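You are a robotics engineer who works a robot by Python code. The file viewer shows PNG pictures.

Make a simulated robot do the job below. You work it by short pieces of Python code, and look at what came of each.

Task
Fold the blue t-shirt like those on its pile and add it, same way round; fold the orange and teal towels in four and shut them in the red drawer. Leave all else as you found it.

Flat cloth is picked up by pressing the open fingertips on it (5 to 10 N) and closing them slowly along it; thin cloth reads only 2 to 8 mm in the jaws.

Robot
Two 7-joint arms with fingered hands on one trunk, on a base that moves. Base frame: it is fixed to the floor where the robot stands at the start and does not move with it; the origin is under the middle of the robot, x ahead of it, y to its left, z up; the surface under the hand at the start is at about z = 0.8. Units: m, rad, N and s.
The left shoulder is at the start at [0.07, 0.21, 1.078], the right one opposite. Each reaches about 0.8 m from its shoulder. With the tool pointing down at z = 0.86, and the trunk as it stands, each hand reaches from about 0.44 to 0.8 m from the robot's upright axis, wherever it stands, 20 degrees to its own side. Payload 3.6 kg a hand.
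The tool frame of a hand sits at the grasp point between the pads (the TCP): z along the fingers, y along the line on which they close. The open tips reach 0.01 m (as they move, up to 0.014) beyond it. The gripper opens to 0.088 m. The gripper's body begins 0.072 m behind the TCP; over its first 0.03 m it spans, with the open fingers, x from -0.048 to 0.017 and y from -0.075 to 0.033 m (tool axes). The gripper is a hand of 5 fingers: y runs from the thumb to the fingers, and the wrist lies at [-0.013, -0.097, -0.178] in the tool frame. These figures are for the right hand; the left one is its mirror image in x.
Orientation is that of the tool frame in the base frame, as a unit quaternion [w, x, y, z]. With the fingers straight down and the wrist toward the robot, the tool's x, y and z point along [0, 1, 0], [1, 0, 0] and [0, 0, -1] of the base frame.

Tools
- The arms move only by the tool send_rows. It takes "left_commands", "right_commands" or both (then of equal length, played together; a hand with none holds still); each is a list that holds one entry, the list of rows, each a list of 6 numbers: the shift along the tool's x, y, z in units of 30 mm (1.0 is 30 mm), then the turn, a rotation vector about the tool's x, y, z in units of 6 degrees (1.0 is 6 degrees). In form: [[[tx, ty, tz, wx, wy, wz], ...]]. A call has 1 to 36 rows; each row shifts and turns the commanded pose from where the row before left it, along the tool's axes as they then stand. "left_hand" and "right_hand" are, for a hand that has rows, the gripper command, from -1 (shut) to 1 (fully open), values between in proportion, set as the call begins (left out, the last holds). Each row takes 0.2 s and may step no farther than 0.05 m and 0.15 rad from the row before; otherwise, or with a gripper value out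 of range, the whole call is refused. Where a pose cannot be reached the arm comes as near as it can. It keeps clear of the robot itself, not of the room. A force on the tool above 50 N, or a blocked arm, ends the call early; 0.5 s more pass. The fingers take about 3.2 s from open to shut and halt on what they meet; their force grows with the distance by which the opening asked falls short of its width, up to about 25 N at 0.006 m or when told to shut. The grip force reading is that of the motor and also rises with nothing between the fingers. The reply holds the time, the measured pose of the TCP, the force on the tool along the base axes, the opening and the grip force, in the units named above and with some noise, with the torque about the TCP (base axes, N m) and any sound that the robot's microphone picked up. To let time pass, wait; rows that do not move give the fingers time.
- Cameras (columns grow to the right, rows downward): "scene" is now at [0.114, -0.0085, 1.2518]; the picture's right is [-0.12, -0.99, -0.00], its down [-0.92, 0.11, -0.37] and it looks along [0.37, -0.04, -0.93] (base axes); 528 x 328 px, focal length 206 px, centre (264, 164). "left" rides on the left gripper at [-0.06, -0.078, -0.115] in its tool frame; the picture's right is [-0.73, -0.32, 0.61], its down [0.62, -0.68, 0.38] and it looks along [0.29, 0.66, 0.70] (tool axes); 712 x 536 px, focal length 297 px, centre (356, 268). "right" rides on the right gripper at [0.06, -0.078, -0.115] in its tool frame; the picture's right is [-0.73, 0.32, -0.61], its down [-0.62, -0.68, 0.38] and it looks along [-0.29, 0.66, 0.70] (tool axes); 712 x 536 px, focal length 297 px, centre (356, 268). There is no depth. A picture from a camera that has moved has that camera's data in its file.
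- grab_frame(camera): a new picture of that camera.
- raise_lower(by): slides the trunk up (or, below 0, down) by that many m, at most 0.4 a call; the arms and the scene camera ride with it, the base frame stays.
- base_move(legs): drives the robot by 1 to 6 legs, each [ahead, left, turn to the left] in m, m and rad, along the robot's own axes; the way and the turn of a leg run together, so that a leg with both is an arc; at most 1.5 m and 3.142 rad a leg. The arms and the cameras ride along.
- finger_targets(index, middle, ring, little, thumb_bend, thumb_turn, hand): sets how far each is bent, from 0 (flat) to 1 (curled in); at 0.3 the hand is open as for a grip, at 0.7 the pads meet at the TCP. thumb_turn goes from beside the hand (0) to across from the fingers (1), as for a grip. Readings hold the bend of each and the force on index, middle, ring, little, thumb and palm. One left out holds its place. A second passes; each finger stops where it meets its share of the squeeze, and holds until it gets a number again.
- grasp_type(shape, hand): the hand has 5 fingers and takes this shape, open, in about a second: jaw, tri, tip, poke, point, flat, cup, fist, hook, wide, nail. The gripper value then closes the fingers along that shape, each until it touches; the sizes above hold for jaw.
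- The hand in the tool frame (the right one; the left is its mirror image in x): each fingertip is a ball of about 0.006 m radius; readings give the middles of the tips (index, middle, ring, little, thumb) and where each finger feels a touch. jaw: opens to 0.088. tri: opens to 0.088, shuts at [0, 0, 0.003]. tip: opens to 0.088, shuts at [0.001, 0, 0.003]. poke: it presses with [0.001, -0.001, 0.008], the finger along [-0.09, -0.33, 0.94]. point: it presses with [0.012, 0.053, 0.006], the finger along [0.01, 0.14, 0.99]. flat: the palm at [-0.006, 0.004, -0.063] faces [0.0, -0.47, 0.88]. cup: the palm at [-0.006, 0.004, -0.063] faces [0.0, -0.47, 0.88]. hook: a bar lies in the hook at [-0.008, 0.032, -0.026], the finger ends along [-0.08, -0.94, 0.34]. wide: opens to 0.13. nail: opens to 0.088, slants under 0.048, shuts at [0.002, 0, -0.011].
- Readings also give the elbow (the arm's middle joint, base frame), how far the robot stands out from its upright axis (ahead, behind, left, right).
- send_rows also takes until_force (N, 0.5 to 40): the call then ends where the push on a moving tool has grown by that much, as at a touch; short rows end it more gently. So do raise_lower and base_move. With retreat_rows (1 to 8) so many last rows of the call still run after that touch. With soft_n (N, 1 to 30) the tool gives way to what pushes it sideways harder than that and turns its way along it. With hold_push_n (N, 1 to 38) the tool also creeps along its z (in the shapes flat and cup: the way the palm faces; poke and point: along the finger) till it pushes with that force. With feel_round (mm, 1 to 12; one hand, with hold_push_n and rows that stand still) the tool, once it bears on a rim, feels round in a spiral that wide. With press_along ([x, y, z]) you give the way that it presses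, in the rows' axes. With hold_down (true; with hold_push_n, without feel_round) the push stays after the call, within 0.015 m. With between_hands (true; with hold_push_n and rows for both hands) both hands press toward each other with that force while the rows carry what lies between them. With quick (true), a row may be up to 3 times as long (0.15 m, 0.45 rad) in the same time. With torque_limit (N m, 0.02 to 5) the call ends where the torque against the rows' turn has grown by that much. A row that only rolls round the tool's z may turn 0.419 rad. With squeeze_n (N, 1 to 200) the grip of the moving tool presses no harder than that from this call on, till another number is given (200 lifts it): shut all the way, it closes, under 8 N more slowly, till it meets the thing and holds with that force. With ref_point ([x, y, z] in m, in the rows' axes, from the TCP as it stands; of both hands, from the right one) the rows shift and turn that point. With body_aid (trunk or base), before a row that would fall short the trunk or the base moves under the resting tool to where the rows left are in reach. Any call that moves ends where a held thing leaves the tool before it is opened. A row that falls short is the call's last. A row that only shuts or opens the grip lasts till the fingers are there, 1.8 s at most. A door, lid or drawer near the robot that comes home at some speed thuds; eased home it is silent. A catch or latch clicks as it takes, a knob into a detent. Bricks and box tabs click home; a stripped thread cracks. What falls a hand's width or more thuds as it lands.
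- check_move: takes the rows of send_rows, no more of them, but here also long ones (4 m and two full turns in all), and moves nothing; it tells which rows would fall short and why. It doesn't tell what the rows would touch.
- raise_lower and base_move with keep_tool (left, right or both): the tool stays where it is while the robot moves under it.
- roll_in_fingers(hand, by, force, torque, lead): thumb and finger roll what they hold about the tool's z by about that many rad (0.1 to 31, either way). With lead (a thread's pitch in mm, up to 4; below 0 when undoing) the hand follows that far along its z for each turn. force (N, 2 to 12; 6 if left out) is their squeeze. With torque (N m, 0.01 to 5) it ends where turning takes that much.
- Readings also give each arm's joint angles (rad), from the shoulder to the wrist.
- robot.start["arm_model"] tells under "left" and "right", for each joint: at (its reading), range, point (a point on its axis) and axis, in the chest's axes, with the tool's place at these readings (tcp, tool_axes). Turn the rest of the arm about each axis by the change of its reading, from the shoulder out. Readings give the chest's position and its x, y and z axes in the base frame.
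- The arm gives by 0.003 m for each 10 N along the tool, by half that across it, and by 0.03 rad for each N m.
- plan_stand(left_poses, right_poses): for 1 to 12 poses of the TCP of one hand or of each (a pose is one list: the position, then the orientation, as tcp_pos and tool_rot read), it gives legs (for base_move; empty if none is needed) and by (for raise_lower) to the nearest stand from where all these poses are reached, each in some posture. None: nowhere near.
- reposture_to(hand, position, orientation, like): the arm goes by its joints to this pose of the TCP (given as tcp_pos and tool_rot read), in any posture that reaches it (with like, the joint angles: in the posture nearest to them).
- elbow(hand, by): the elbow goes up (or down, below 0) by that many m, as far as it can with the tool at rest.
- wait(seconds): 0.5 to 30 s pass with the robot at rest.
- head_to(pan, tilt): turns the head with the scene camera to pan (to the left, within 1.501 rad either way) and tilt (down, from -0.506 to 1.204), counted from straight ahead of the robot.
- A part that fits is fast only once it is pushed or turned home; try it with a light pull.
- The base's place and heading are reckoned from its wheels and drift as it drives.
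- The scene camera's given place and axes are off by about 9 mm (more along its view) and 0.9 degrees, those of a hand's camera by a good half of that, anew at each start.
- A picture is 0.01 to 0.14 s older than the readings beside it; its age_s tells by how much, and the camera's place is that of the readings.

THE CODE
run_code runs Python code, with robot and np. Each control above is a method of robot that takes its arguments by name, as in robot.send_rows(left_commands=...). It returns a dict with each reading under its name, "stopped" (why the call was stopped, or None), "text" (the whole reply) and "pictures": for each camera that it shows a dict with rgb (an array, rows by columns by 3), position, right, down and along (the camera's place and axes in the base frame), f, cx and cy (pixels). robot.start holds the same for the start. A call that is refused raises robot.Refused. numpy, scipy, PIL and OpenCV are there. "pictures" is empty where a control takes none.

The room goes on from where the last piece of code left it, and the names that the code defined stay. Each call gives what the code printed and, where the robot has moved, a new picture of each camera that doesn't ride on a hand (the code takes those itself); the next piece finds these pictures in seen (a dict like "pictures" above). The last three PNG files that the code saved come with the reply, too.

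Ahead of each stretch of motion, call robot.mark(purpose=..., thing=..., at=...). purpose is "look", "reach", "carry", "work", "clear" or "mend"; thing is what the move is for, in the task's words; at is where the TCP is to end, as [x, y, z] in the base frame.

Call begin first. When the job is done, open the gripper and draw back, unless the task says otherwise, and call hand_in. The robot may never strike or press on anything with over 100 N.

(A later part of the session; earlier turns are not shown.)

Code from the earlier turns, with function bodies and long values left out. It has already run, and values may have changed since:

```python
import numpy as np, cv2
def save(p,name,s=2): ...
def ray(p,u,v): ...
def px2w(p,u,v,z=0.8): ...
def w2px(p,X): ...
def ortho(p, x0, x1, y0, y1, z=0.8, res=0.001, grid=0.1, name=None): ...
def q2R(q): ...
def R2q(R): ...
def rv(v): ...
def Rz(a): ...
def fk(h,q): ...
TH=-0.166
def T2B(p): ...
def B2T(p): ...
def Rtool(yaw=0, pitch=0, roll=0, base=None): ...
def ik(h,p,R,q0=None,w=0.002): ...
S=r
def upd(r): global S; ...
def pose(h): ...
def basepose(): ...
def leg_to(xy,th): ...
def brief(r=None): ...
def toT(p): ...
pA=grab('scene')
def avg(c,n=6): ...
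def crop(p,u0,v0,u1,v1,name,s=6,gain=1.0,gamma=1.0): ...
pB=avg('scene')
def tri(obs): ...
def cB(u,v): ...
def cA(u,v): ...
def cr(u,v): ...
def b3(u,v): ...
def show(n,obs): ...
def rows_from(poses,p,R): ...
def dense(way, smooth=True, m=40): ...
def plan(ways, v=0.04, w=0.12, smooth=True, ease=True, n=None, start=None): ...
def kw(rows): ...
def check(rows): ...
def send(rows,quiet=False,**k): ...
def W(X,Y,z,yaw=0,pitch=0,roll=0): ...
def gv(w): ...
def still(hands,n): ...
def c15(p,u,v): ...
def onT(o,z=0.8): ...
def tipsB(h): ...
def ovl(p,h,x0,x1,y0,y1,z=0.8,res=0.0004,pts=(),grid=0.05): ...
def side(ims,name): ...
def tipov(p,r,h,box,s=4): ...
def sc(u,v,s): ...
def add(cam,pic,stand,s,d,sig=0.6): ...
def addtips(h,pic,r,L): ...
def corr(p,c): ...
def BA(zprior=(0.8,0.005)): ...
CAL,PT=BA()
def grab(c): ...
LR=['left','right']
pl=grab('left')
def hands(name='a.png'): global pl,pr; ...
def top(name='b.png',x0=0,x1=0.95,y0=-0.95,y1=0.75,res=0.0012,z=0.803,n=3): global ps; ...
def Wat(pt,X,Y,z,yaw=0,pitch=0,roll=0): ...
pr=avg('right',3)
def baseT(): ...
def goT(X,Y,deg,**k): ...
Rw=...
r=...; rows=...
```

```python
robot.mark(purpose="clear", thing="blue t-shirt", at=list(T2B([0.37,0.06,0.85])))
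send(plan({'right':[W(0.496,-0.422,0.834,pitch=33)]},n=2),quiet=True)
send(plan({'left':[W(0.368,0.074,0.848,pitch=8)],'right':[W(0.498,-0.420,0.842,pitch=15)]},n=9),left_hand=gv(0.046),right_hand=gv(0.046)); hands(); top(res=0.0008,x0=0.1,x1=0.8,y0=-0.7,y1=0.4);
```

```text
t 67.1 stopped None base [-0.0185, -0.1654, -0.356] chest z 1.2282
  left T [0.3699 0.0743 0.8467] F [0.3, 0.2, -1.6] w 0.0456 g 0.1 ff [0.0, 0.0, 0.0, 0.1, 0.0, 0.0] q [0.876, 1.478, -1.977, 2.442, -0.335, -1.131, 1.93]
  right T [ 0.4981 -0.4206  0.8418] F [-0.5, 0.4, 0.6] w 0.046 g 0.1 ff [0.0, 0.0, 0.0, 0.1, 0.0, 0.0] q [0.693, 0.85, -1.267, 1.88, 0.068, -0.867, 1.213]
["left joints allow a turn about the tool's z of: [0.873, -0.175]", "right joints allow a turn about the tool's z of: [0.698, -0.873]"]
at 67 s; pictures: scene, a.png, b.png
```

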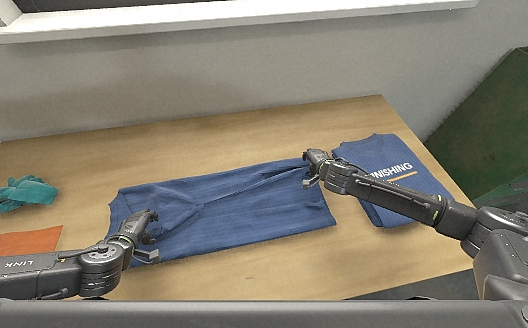

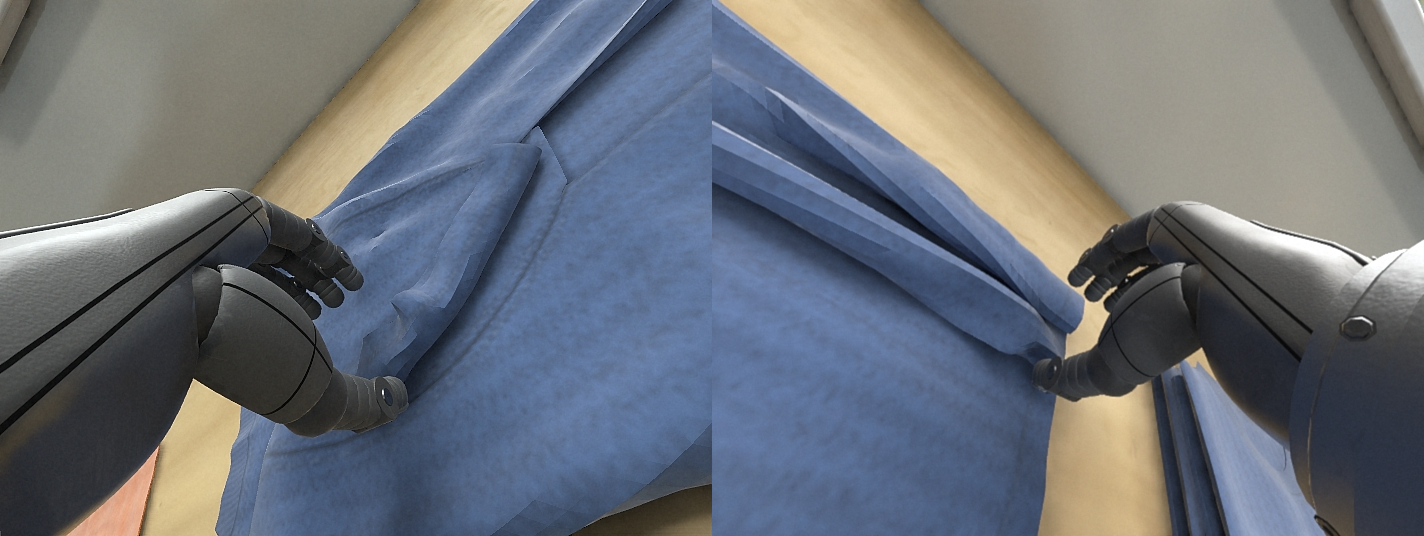

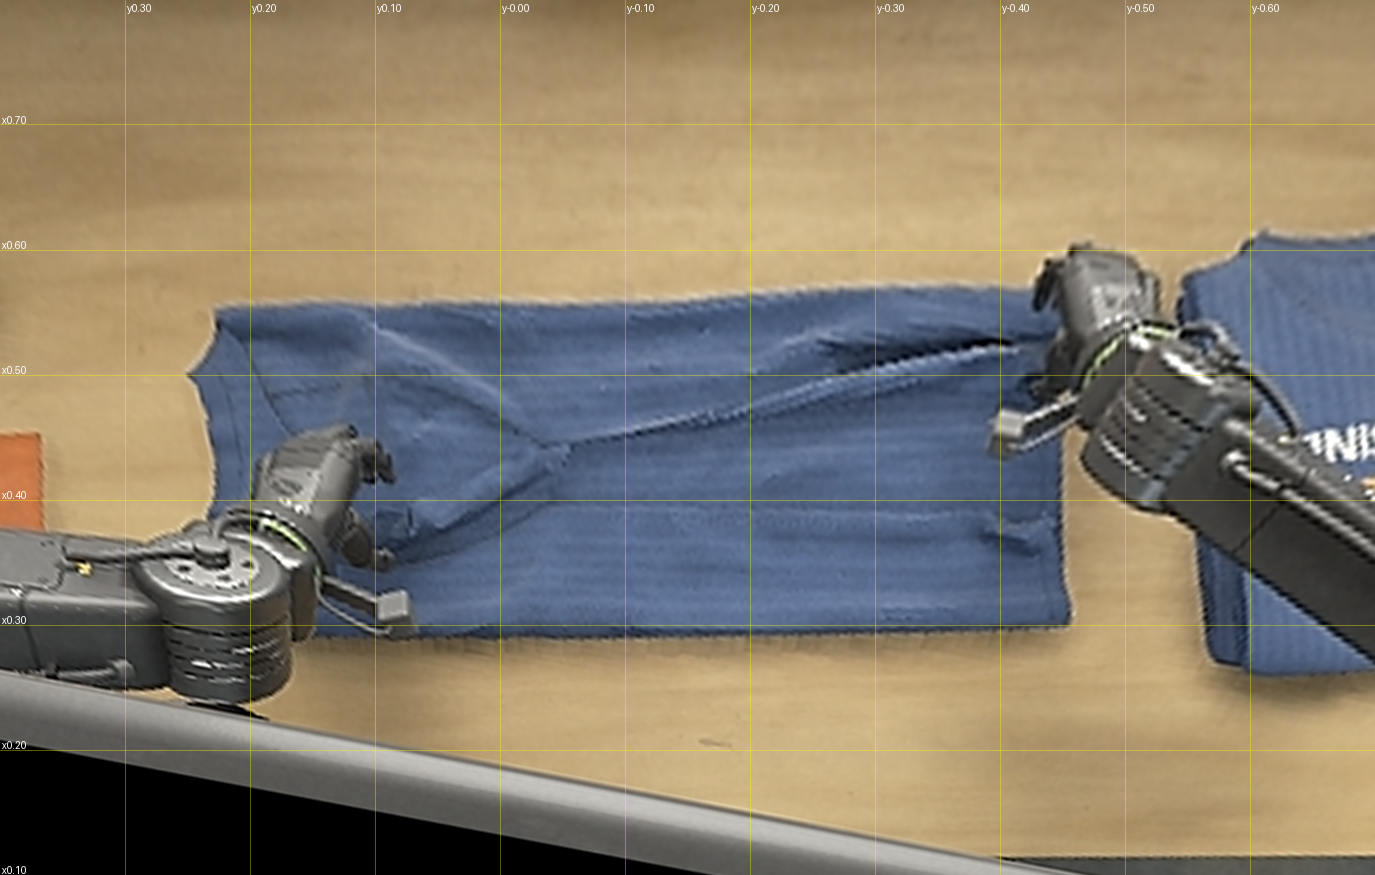

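```python
FI=[0,0.029,0.004]
robot.mark(purpose="work", thing="blue t-shirt", at=list(T2B([0.30,0.04,0.86])))
rows=plan({'left':[Wat(FI,0.412,0.05,0.845,pitch=-6),Wat(FI,0.412,0.035,0.826,pitch=-18),Wat(FI,0.375,0.030,0.823,pitch=-20),Wat(FI,0.335,0.025,0.823,pitch=-24),Wat(FI,0.315,0.025,0.85,pitch=-24)],
           'right':[Wat(FI,0.526,-0.39,0.85,pitch=-3),Wat(FI,0.526,-0.372,0.824,pitch=-18),Wat(FI,0.485,-0.372,0.819,pitch=-18),Wat(FI,0.44,-0.372,0.819,pitch=-18),Wat(FI,0.42,-0.365,0.85,pitch=-15)]},v=0.018)
r=robot.check_move(**kw(rows)); print(r['text'].split('\n')[0])
if 'every row is in reach' in r['text']:
    send(rows); hands(); top(res=0.0008,x0=0.1,x1=0.8,y0=-0.7,y1=0.4)
```

```text
left hand would fall short: row 12, 13 (row 12: joint 4 at its end (1 is at the shoulder); short by 0.011 m and 0.0 rad; the last pose is in reach with the trunk moved by 0.05 m; with body_aid the robot looks for a place from which the rows are in reach)
at 67 s; pictures: scene
```

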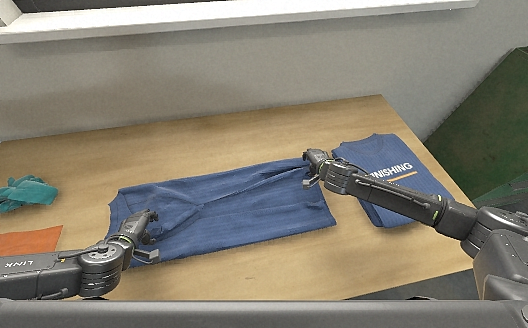

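```python
rows=plan({'left':[Wat(FI,0.412,0.05,0.845,pitch=-6),Wat(FI,0.412,0.035,0.826,pitch=-18),Wat(FI,0.378,0.028,0.823,pitch=-22),Wat(FI,0.342,0.020,0.823,pitch=-28),Wat(FI,0.336,0.015,0.85,pitch=-32)],
           'right':[Wat(FI,0.526,-0.39,0.85,pitch=-3),Wat(FI,0.526,-0.372,0.824,pitch=-18),Wat(FI,0.485,-0.372,0.819,pitch=-18),Wat(FI,0.44,-0.372,0.819,pitch=-18),Wat(FI,0.42,-0.365,0.85,pitch=-15)]},v=0.018)
r=robot.check_move(**kw(rows)); print(r['text'].split('\n')[0])
if 'every row is in reach' in r['text']:
    send(rows); hands(); top(res=0.0008,x0=0.1,x1=0.8,y0=-0.7,y1=0.4)
```

```text
every row is in reach
t 70.3 stopped None base [-0.0185, -0.1654, -0.356] chest z 1.2279
  left T [0.3131 0.0153 0.869 ] F [-0.2, 0.1, 0.0] w 0.0456 g 0.0 ff [0.1, 0.0, 0.0, 0.0, 0.1, 0.0] q [1.18, 1.311, -1.862, 2.454, 0.869, -1.241, 1.48]
  right T [ 0.3928 -0.3645  0.8613] F [-0.9, -0.7, 0.2] w 0.046 g 0.1 ff [0.0, 0.0, 0.0, 0.1, 0.1, 0.1] q [1.019, 0.822, -1.529, 2.101, 0.705, -1.292, 1.187]
["left joints allow a turn about the tool's z of: [2.793, -1.745]", "right joints allow a turn about the tool's z of: [1.92, -2.443]"]
at 70 s; pictures: scene, a.png, b.png
```

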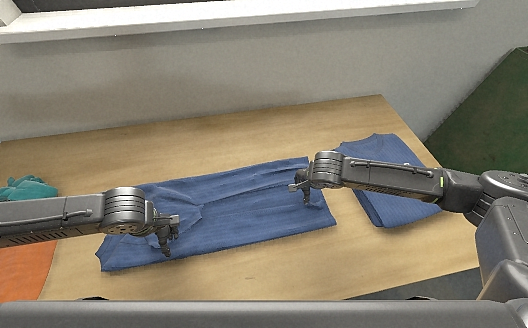

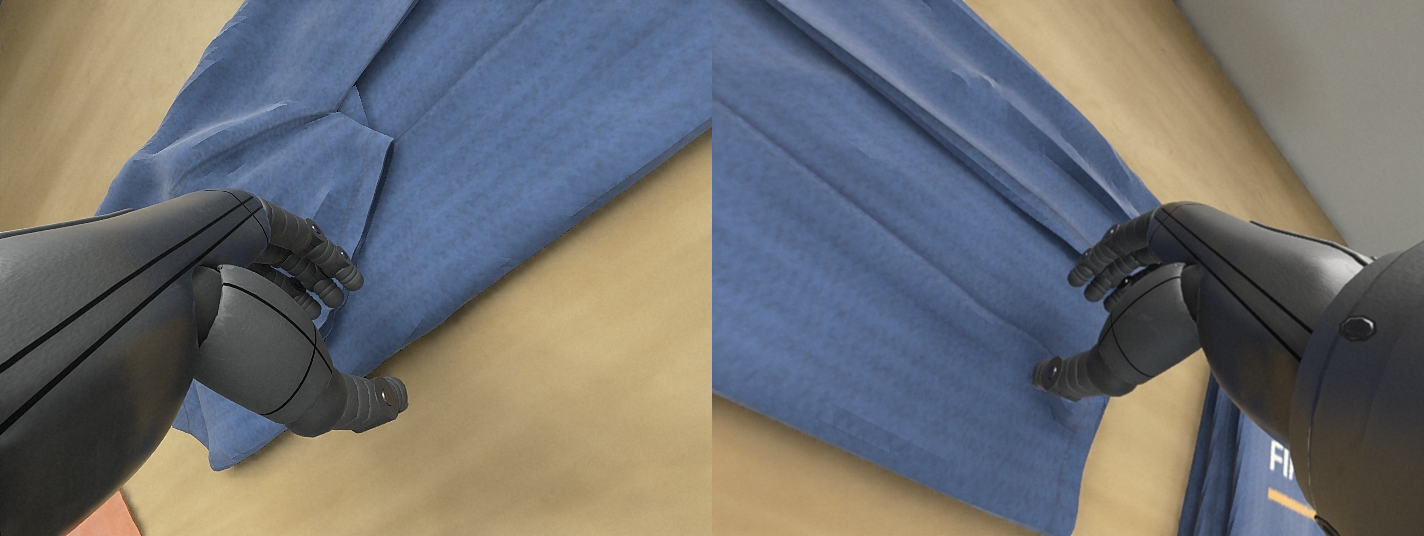

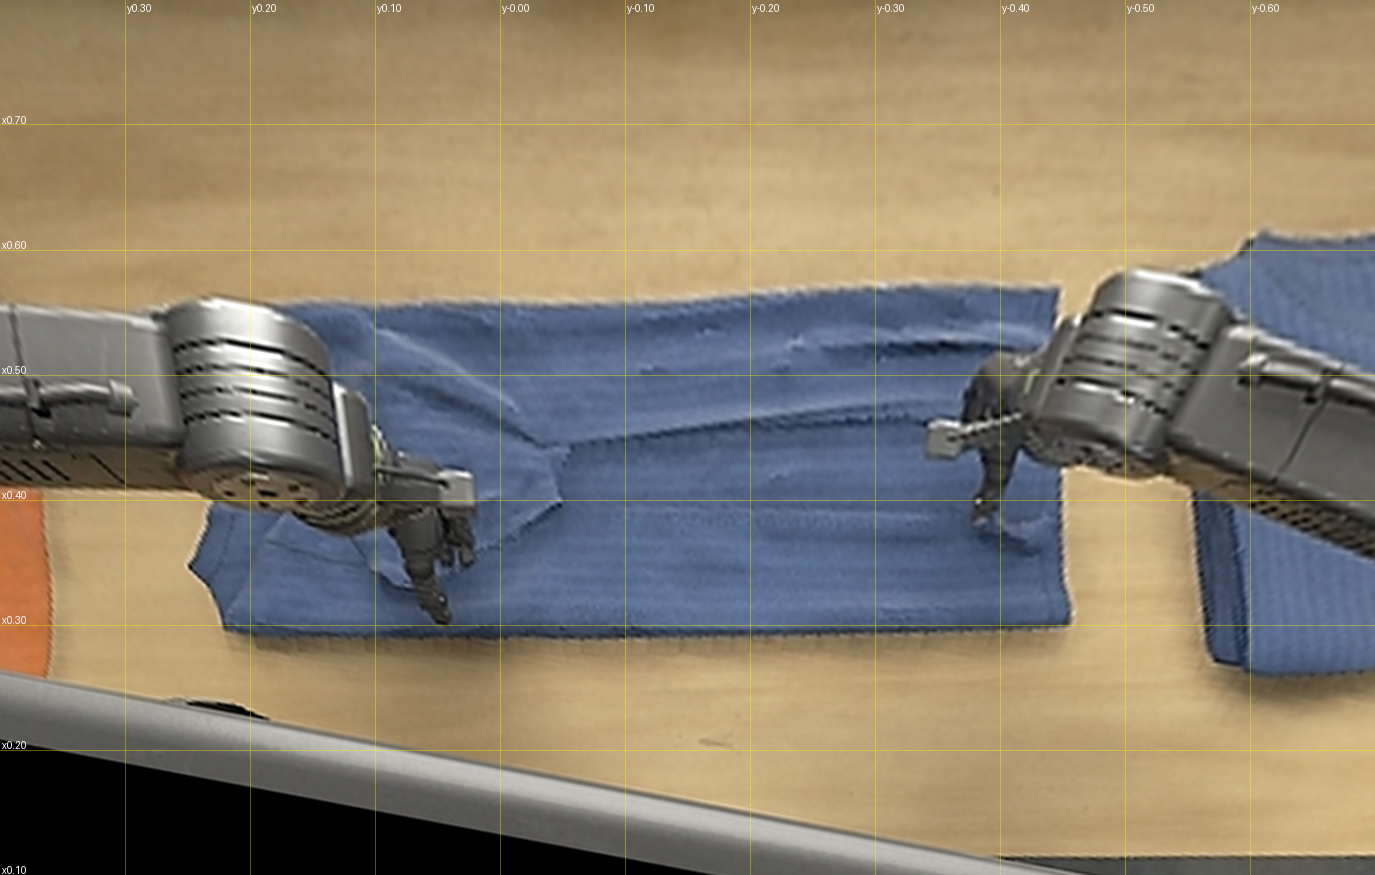

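```python
pBc=corr(pB,CAL['scene']); pAc=corr(pA,CAL['scene'])
for n,(u,v),zs in [('footR',(1135,785),[0.03]),('footRjoin',(1175,760),[0.03]),('legRtop',(1345,700),[0.3,0.5,0.7]),('footL',(385,778),[0.03]),('other',(100,855),[0.03]),('basefront',(790,858),[0.1,0.2,0.3]),('basefrontL',(665,895),[0.2]),('wheelL',(275,893),[0.1,0.2]),('wheelR',(1255,893),[0.1,0.2])]:
    print(n,[np.round(B2T(px2w(pBc,*sc(u,v,3),z=z)),3) for z in zs])
for n,a,b in [('footR',(1135,785),(965,695)),('join',(1175,760),(977,655))]:
    X,e=tri([(pBc,*sc(*a,3)),(pAc,*sc(*b,3))]); print(n,np.round(B2T(X),3),e)
print('base then',B2T([-0.2407,-0.1211,0]))
crop(pB,0,215,264,305,'a.png',6,1.6,0.7); crop(pB,264,215,528,305,'b.png',6,1.6,0.7)
```

```text
footR [array([ 0.16 , -0.876,  0.03 ])]
footRjoin [array([ 0.209, -0.976,  0.03 ])]
legRtop [array([ 0.256, -1.163,  0.3  ]), array([ 0.196, -0.986,  0.5  ]), array([ 0.135, -0.809,  0.7  ])]
footL [array([0.161, 0.686, 0.03 ])]
other [array([0.018, 1.188, 0.03 ])]
basefront [array([ 0.018, -0.161,  0.1  ]), array([ 0.01 , -0.161,  0.2  ]), array([ 0.002, -0.162,  0.3  ])]
basefrontL [array([-0.045,  0.046,  0.2  ])]
wheelL [array([-0.044,  0.767,  0.1  ]), array([-0.047,  0.697,  0.2  ])]
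wheelR [array([-0.03 , -1.002,  0.1  ]), array([-0.035, -0.939,  0.2  ])]
footR [ 0.168 -0.896 -0.007] [0.0014, 0.0014]
join [ 0.178 -0.884  0.194] [0.004, 0.004]
base then [-0.21738084 -0.15920826  0.        ]
at 70 s; pictures: a.png, b.png
```

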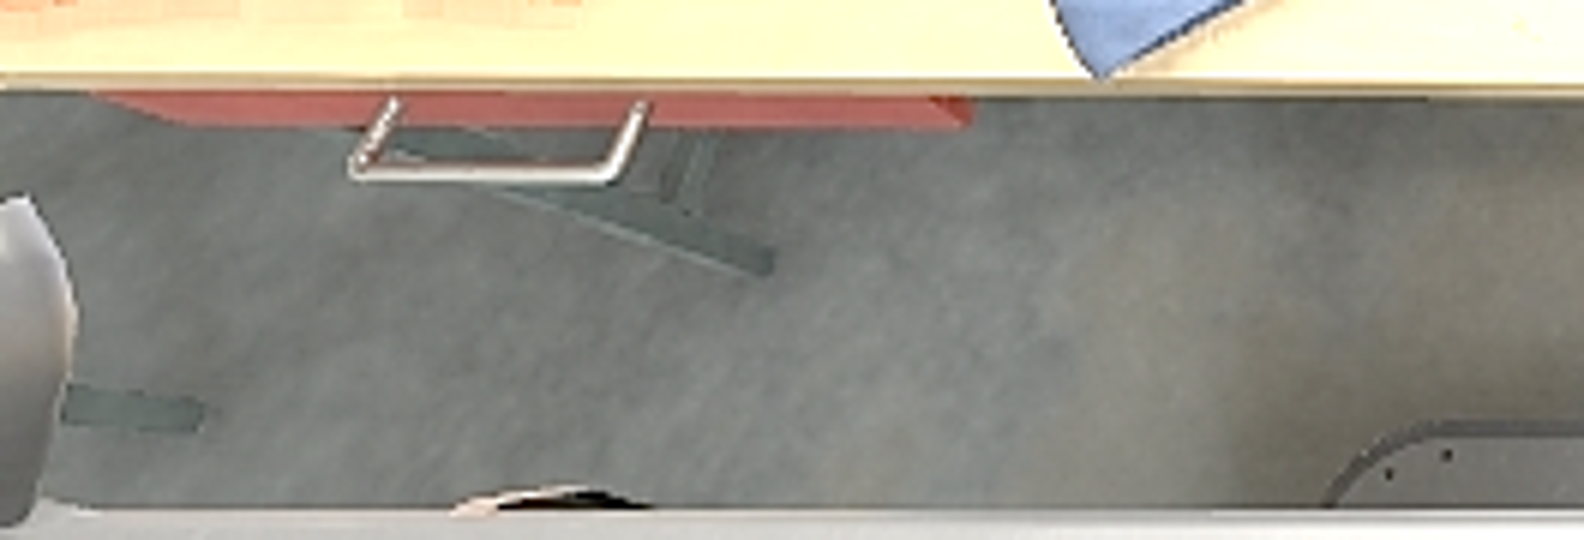

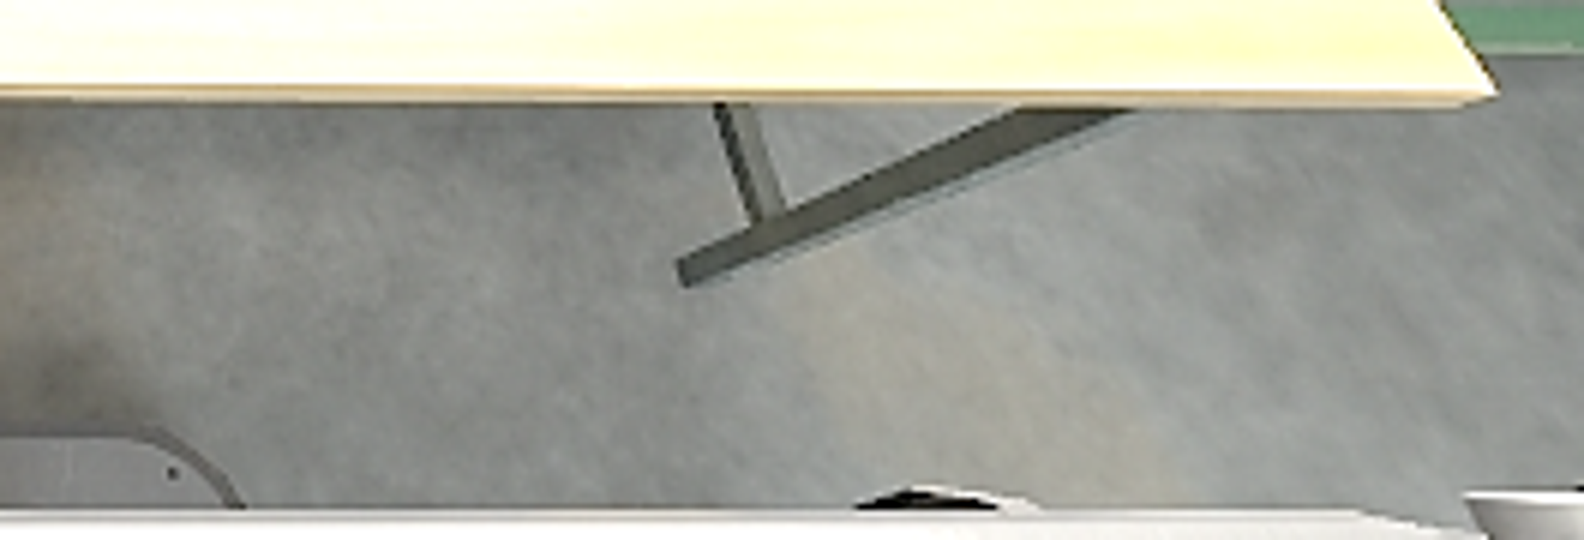

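```python
def remap(w,stand,dz=0):
    # pose w (base frame) as seen from stand (T X,Y,deg) -> same relative pose at the present stand
    b=basepose(); o=T2B([stand[0],stand[1],0]); a=TH+np.radians(stand[2]); M=Rz(b[2]-a)
    return (M@(w[0]-o)+np.array([b[0],b[1],-dz]), M@w[1])
def check_seq(seq,dz=0,full=False):
    # seq: list of (stand,{hand:pose})
    rows={}
    for h in seq[0][1]:
        rows[h]=rows_from([remap(d[h],st,dz) for st,d in seq],*pose(h))
    r=robot.check_move(**kw(rows)); t=[l for l in r['text'].split('\n') if 'fingertips' not in l]
    print(t); return r
for hd,s0,s1 in [(-45,(-0.08,0.42),(-0.06,-0.13)),(-35,(-0.08,0.36),(-0.06,-0.2)),(-55,(-0.08,0.45),(-0.04,-0.08))]:
    s0=s0+(hd,); s1=s1+(hd,)
    def LRp(Y,z,p): return {'left':W(0.532,Y,z,-90,p),'right':W(0.318,Y,z,-90,p)}
    d=s0[1]-s1[1]
    seq=[(s0,LRp(0.19,0.87,0)),(s0,LRp(0.19,0.805,0)),(s0,LRp(0.17,0.9,0)),(s1,LRp(-0.40,0.95,-15)),(s1,LRp(-0.40,0.84,-30)),(s1,LRp(-0.46,0.84,15)),(s1,LRp(-0.41,0.81,0)),(s1,LRp(-0.3,1.2,0))]
    print(hd); check_seq(seq)
```

```text
-45
['right hand would fall short: row 1, 2, 8 (row 1: joint 2, 6 at its end (1 is at the shoulder); short by 0.006 m and 0.017 rad; no clear posture reaches the last pose from here; it does with the base 0.071 m ahead and 0.071 to the left; it does with the tool turned by [0.244, -0.087, 0.0] rad about the base axes; with body_aid the robot looks for a place from which the rows are in reach)']
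-35
['right hand would fall short: row 2, 8 (row 2: joint 2, 6 at its end (1 is at the shoulder); short by 0.054 m and 0.017 rad; no clear posture reaches the last pose from here; it does with the base 0.0 m ahead and 0.1 to the left; it does with the tool turned by [0.227, -0.14, 0.0] rad about the base axes; with body_aid the robot looks for a place from which the rows are in reach)']
-55
['right hand would fall short: row 1, 2, 3, 8 (row 1: joint 2, 6 at its end (1 is at the shoulder); short by 0.029 m and 0.087 rad; no clear posture reaches the last pose from here; it does with the base 0.071 m ahead and 0.071 to the left; it does with the tool turned by [0.262, -0.052, 0.0] rad about the base axes; with body_aid the robot looks for a place from which the rows are in reach)']
at 70 s; pictures: scene
```

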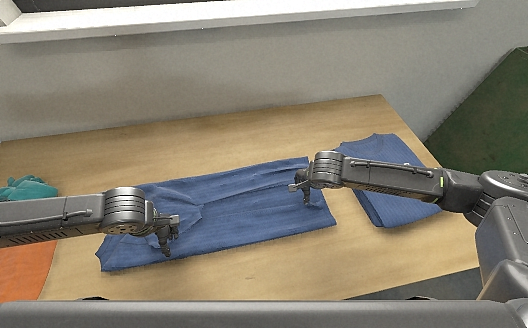

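```python
for hd,s0,s1 in [(-11,(-0.03,0.15),(-0.03,-0.38)),(-20,(-0.03,0.20),(-0.03,-0.30)),(-30,(-0.03,0.25),(-0.03,-0.22))]:
    s0=s0+(hd,); s1=s1+(hd,)
    def LRp(Y,z,p): return {'left':W(0.532,Y,z,-90,p),'right':W(0.318,Y,z,90,-p)}
    dY=s0[1]-s1[1]
    seq=[(s0,LRp(0.19,0.87,0)),(s0,LRp(0.19,0.805,0)),(s0,LRp(0.13,0.95,-5)),(s0,LRp(0.05,1.02,-10)),(s1,LRp(-0.36,0.95,-20)),(s1,LRp(-0.40,0.84,-30)),(s1,LRp(-0.46,0.84,15))]
    print(hd); check_seq(seq)
```

```text
-11
['every row is in reach']
-20
['every row is in reach']
-30
['every row is in reach']
at 70 s; pictures: scene
```

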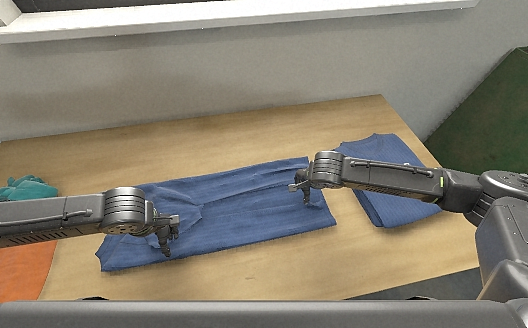

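```python
def leg_to(xy,th):
    b=basepose(); dt=th-b[2]; d=Rz(-b[2]-dt/2)@np.array([xy[0]-b[0],xy[1]-b[1],0])
    k=1 if abs(dt)<1e-6 else (dt/2)/np.sin(dt/2)
    return [float(d[0]*k),float(d[1]*k),float(dt)]
robot.mark(purpose="reach", thing="blue t-shirt", at=list(T2B([0.532,0.19,0.82])))
goT(-0.035,0.21,-25); print(baseT(),S['stopped'])
top('c.png',res=0.0008,x0=0.1,x1=0.8,y0=-0.7,y1=0.4)
rows=plan({'left':[W(0.532,0.195,0.86,-90)],'right':[W(0.318,0.195,0.86,90)]},v=0.04,w=0.14)
r=robot.check_move(**kw(rows)); print(r['text'].split('\n')[0])
if 'every row is in reach' in r['text']:
    send(rows,left_hand=gv(0.042),right_hand=gv(0.042)); hands()
    side([ovl(pl,'left',0.42,0.66,0.04,0.32,z=0.808),ovl(pr,'right',0.2,0.44,0.04,0.32,z=0.808)],'b.png')
```

```text
[ -0.029   0.219 -24.58 ] None
every row is in reach
t 77.1 stopped None base [0.0081, 0.2206, -0.595] chest z 1.2283
  left T [0.5313 0.1971 0.8605] F [-0.7, 0.4, -0.5] w 0.0417 g 0.0 ff [0.0, 0.0, 0.0, 0.0, 0.0, 0.0] q [1.213, 0.951, -1.665, 1.538, 1.862, -0.653, -0.822]
  right T [0.3176 0.1971 0.8597] F [0.0, 0.0, 1.2] w 0.0417 g 0.1 ff [0.1, 0.1, 0.0, 0.0, 0.0, 0.0] q [1.164, 0.202, -1.737, 1.698, 1.478, -0.817, -0.592]
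["left joints allow a turn about the tool's z of: [1.222, -0.175]", "right joints allow a turn about the tool's z of: [1.396, -1.571]"]
at 77 s; pictures: scene, c.png, a.png, b.png
```

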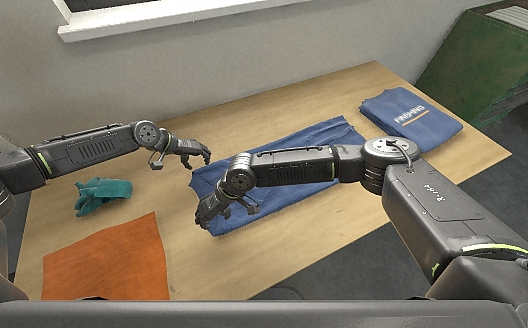

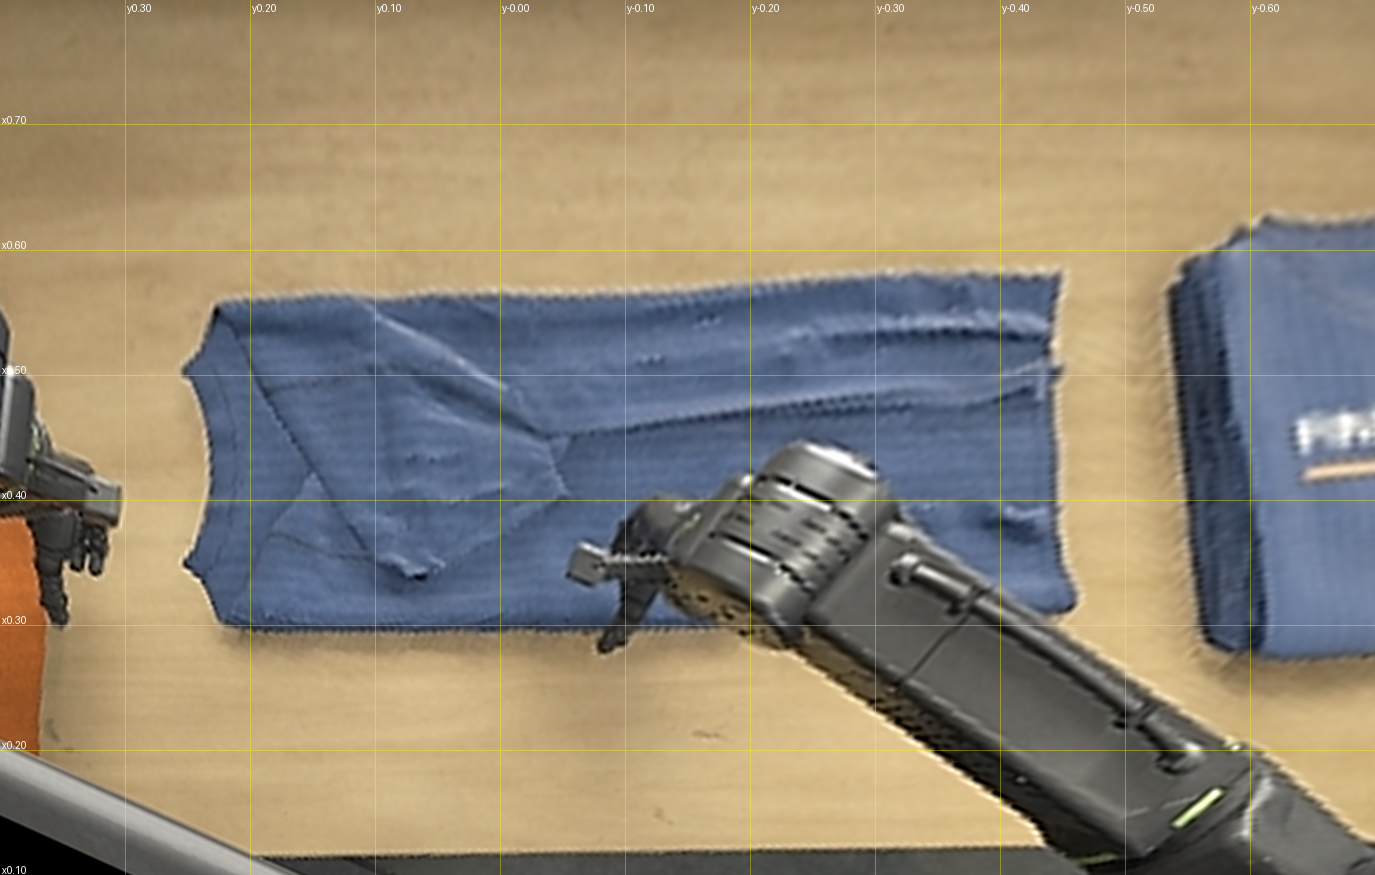

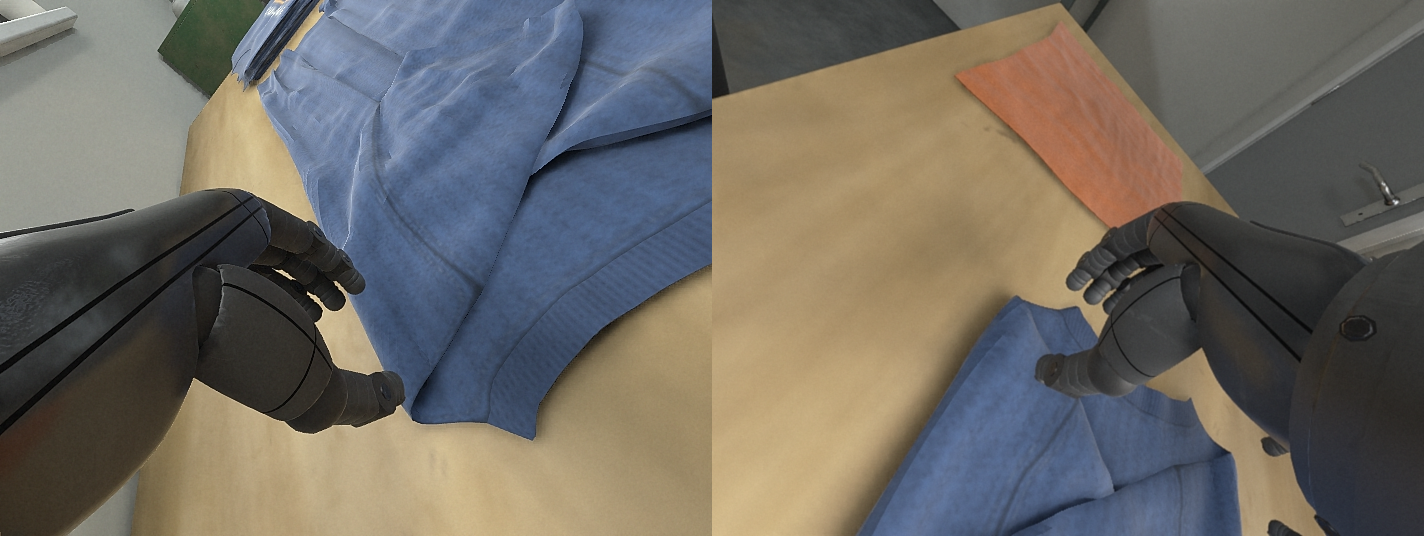

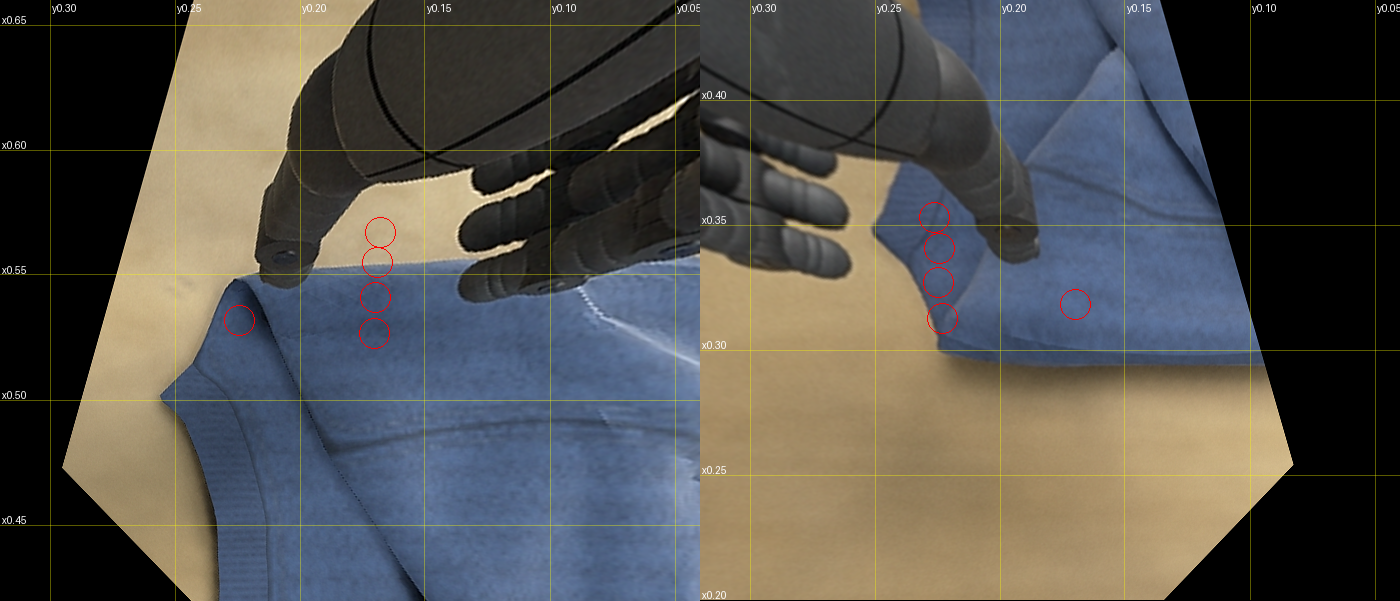

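```python
def LRp(Y,z,p,xl=0.527,xr=0.320): return {'left':W(xl,Y,z,-90,p),'right':W(xr,Y,z,90,-p)}
def ways(L): return {h:[d[h] for d in L] for h in L[0]}
send(plan(ways([LRp(0.194,0.820,0)]),v=0.016),quiet=True)
send(still(LR,8),hold_push_n=7)
robot.mark(purpose="work", thing="blue t-shirt", at=list(T2B([0.527,0.16,0.88])))
send(still(LR,8),hold_push_n=7,left_hand=-1,right_hand=-1); hands('a.png')
send(plan(ways([LRp(0.188,0.84,0),LRp(0.165,0.89,-4)]),v=0.018)); hands('c.png'); top(res=0.0008,x0=0.1,x1=0.8,y0=-0.7,y1=0.4);
```

```text
t 81.0 stopped None base [0.0081, 0.2206, -0.595] chest z 1.2286
  left T [0.5278 0.194  0.8137] F [1.4, -0.2, 7.7] w 0.0406 g 0.0 ff [0.0, 0.1, 0.1, 0.0, 0.0, 0.0] q [1.136, 0.878, -1.689, 1.426, 1.906, -0.586, -0.923]
  right T [0.3194 0.1935 0.8137] F [0.1, 0.0, 2.9] w 0.0417 g 0.0 ff [0.1, 0.0, 0.0, 0.1, 0.0, 0.0] q [1.093, 0.175, -1.778, 1.574, 1.489, -0.77, -0.7]
["left joints allow a turn about the tool's z of: [1.047, -0.175]", "right joints allow a turn about the tool's z of: [1.396, -1.396]"]
t 85.3 stopped None base [0.0081, 0.2206, -0.595] chest z 1.2285
  left T [0.5277 0.193  0.8135] F [0.0, -1.4, 7.6] w 0.0 g 24.8 ff [0.1, 0.1, 0.0, 0.1, 0.0, 0.1] q [1.136, 0.876, -1.688, 1.424, 1.908, -0.588, -0.923]
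  right T [0.3196 0.1933 0.8121] F [-0.5, -0.8, 6.6] w 0.0 g 25.5 ff [0.0, 0.1, 0.1, 0.0, 0.0, 0.0] q [1.087, 0.173, -1.777, 1.569, 1.487, -0.77, -0.703]
["left joints allow a turn about the tool's z of: [1.047, -0.175]", "right joints allow a turn about the tool's z of: [1.396, -1.396]"]
t 87.3 stopped None base [0.0081, 0.2206, -0.595] chest z 1.2285
  left T [0.5266 0.1654 0.886 ] F [0.0, 0.3, -0.8] w 0.0 g 25.4 ff [0.0, 0.0, 0.0, 0.0, 0.0, 0.0] q [1.33, 0.869, -1.723, 1.566, 1.735, -0.728, -0.597]
  right T [0.3209 0.1646 0.8882] F [0.4, 0.1, 0.5] w 0.0 g 25.1 ff [0.1, 0.0, 0.1, 0.1, 0.1, 0.0] q [1.173, 0.325, -1.658, 1.759, 1.606, -0.846, -0.716]
["left joints allow a turn about the tool's z of: [1.047, -2.793]", "right joints allow a turn about the tool's z of: [1.396, -1.92]"]
at 88 s; pictures: scene, a.png, c.png, b.png
```

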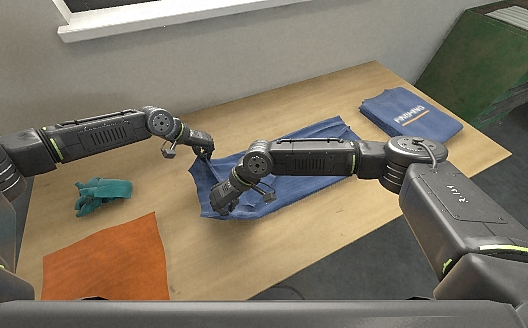

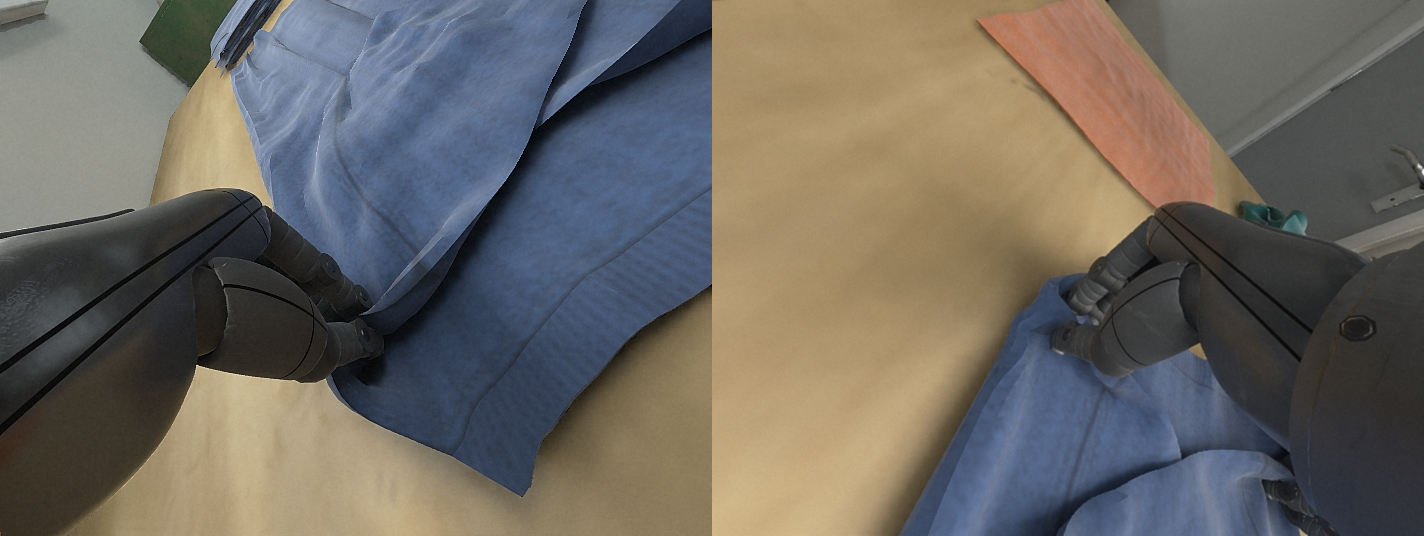

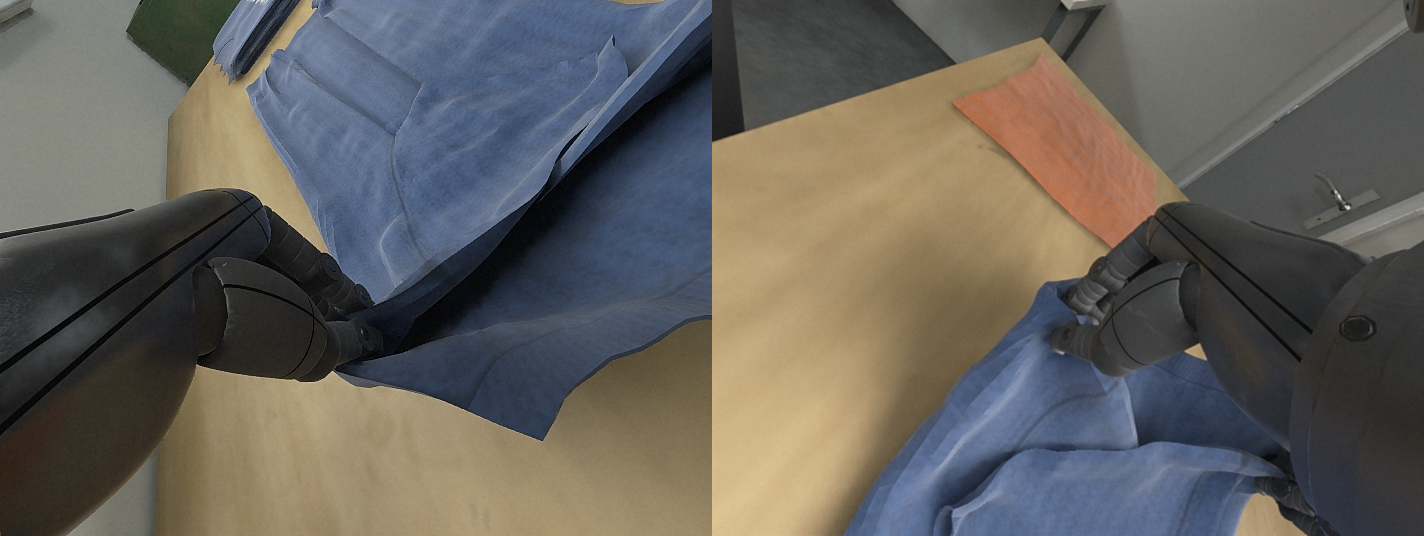

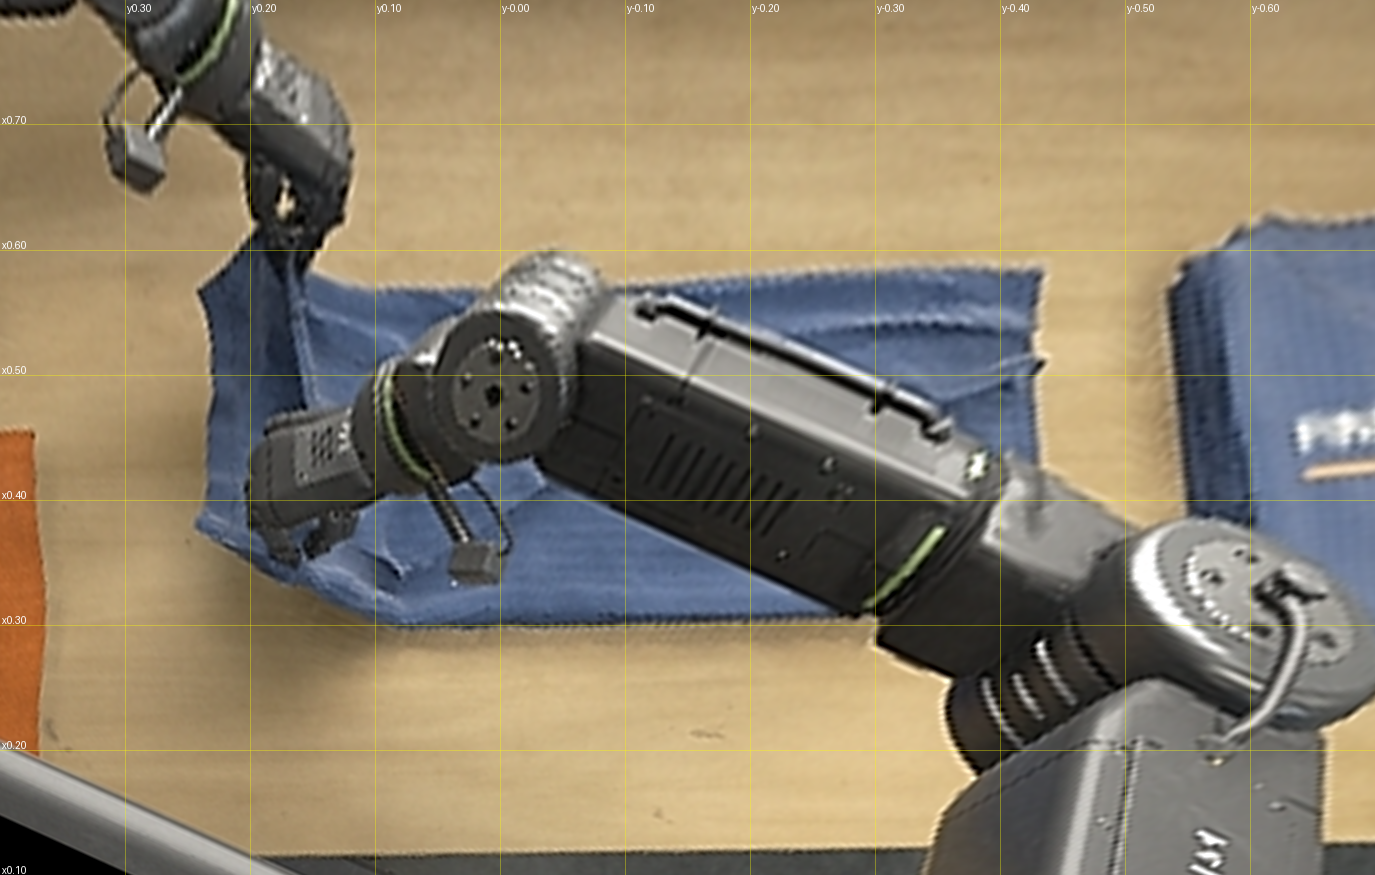

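```python
brief()
s1=(-0.02,-0.20,-24.6)
check_seq([(s1,LRp(-0.31,0.99,-12,0.535,0.328)),(s1,LRp(-0.365,0.92,-20,0.537,0.33)),(s1,LRp(-0.395,0.845,-28,0.538,0.33)),(s1,LRp(-0.47,0.84,15,0.538,0.33))])
robot.mark(purpose="work", thing="blue t-shirt", at=list(T2B([0.538,-0.39,0.845])))
send(plan(ways([LRp(0.138,0.945,-8),LRp(0.105,0.992,-12)]),v=0.025)); hands('a.png')
save(grab('scene'),'b.png',3)
```

```text
t 87.3 stopped None base [0.0081, 0.2206, -0.595] chest z 1.2285
  left T [0.5266 0.1654 0.886 ] F [0.0, 0.3, -0.8] w 0.0 g 25.4 ff [0.0, 0.0, 0.0, 0.0, 0.0, 0.0] q [1.33, 0.869, -1.723, 1.566, 1.735, -0.728, -0.597]
  right T [0.3209 0.1646 0.8882] F [0.4, 0.1, 0.5] w 0.0 g 25.1 ff [0.1, 0.0, 0.1, 0.1, 0.1, 0.0] q [1.173, 0.325, -1.658, 1.759, 1.606, -0.846, -0.716]
['every row is in reach']
t 90.6 stopped None base [0.0081, 0.2206, -0.595] chest z 1.2278
  left T [0.5277 0.1047 0.9919] F [-0.2, 0.8, -0.6] w 0.0 g 25.3 ff [0.0, 0.0, 0.0, 0.0, 0.0, 0.1] q [1.59, 0.679, -1.723, 1.518, 1.738, -1.019, -0.356]
  right T [0.3193 0.1055 0.9923] F [0.1, -0.3, 0.7] w 0.0 g 24.7 ff [0.0, 0.0, 0.0, 0.0, 0.0, 0.0] q [1.255, 0.559, -1.457, 1.906, 1.906, -0.965, -0.857]
["left joints allow a turn about the tool's z of: [0.698, -2.269]", "right joints allow a turn about the tool's z of: [3.84, -2.269]"]
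at 91 s; pictures: scene, a.png, b.png
```

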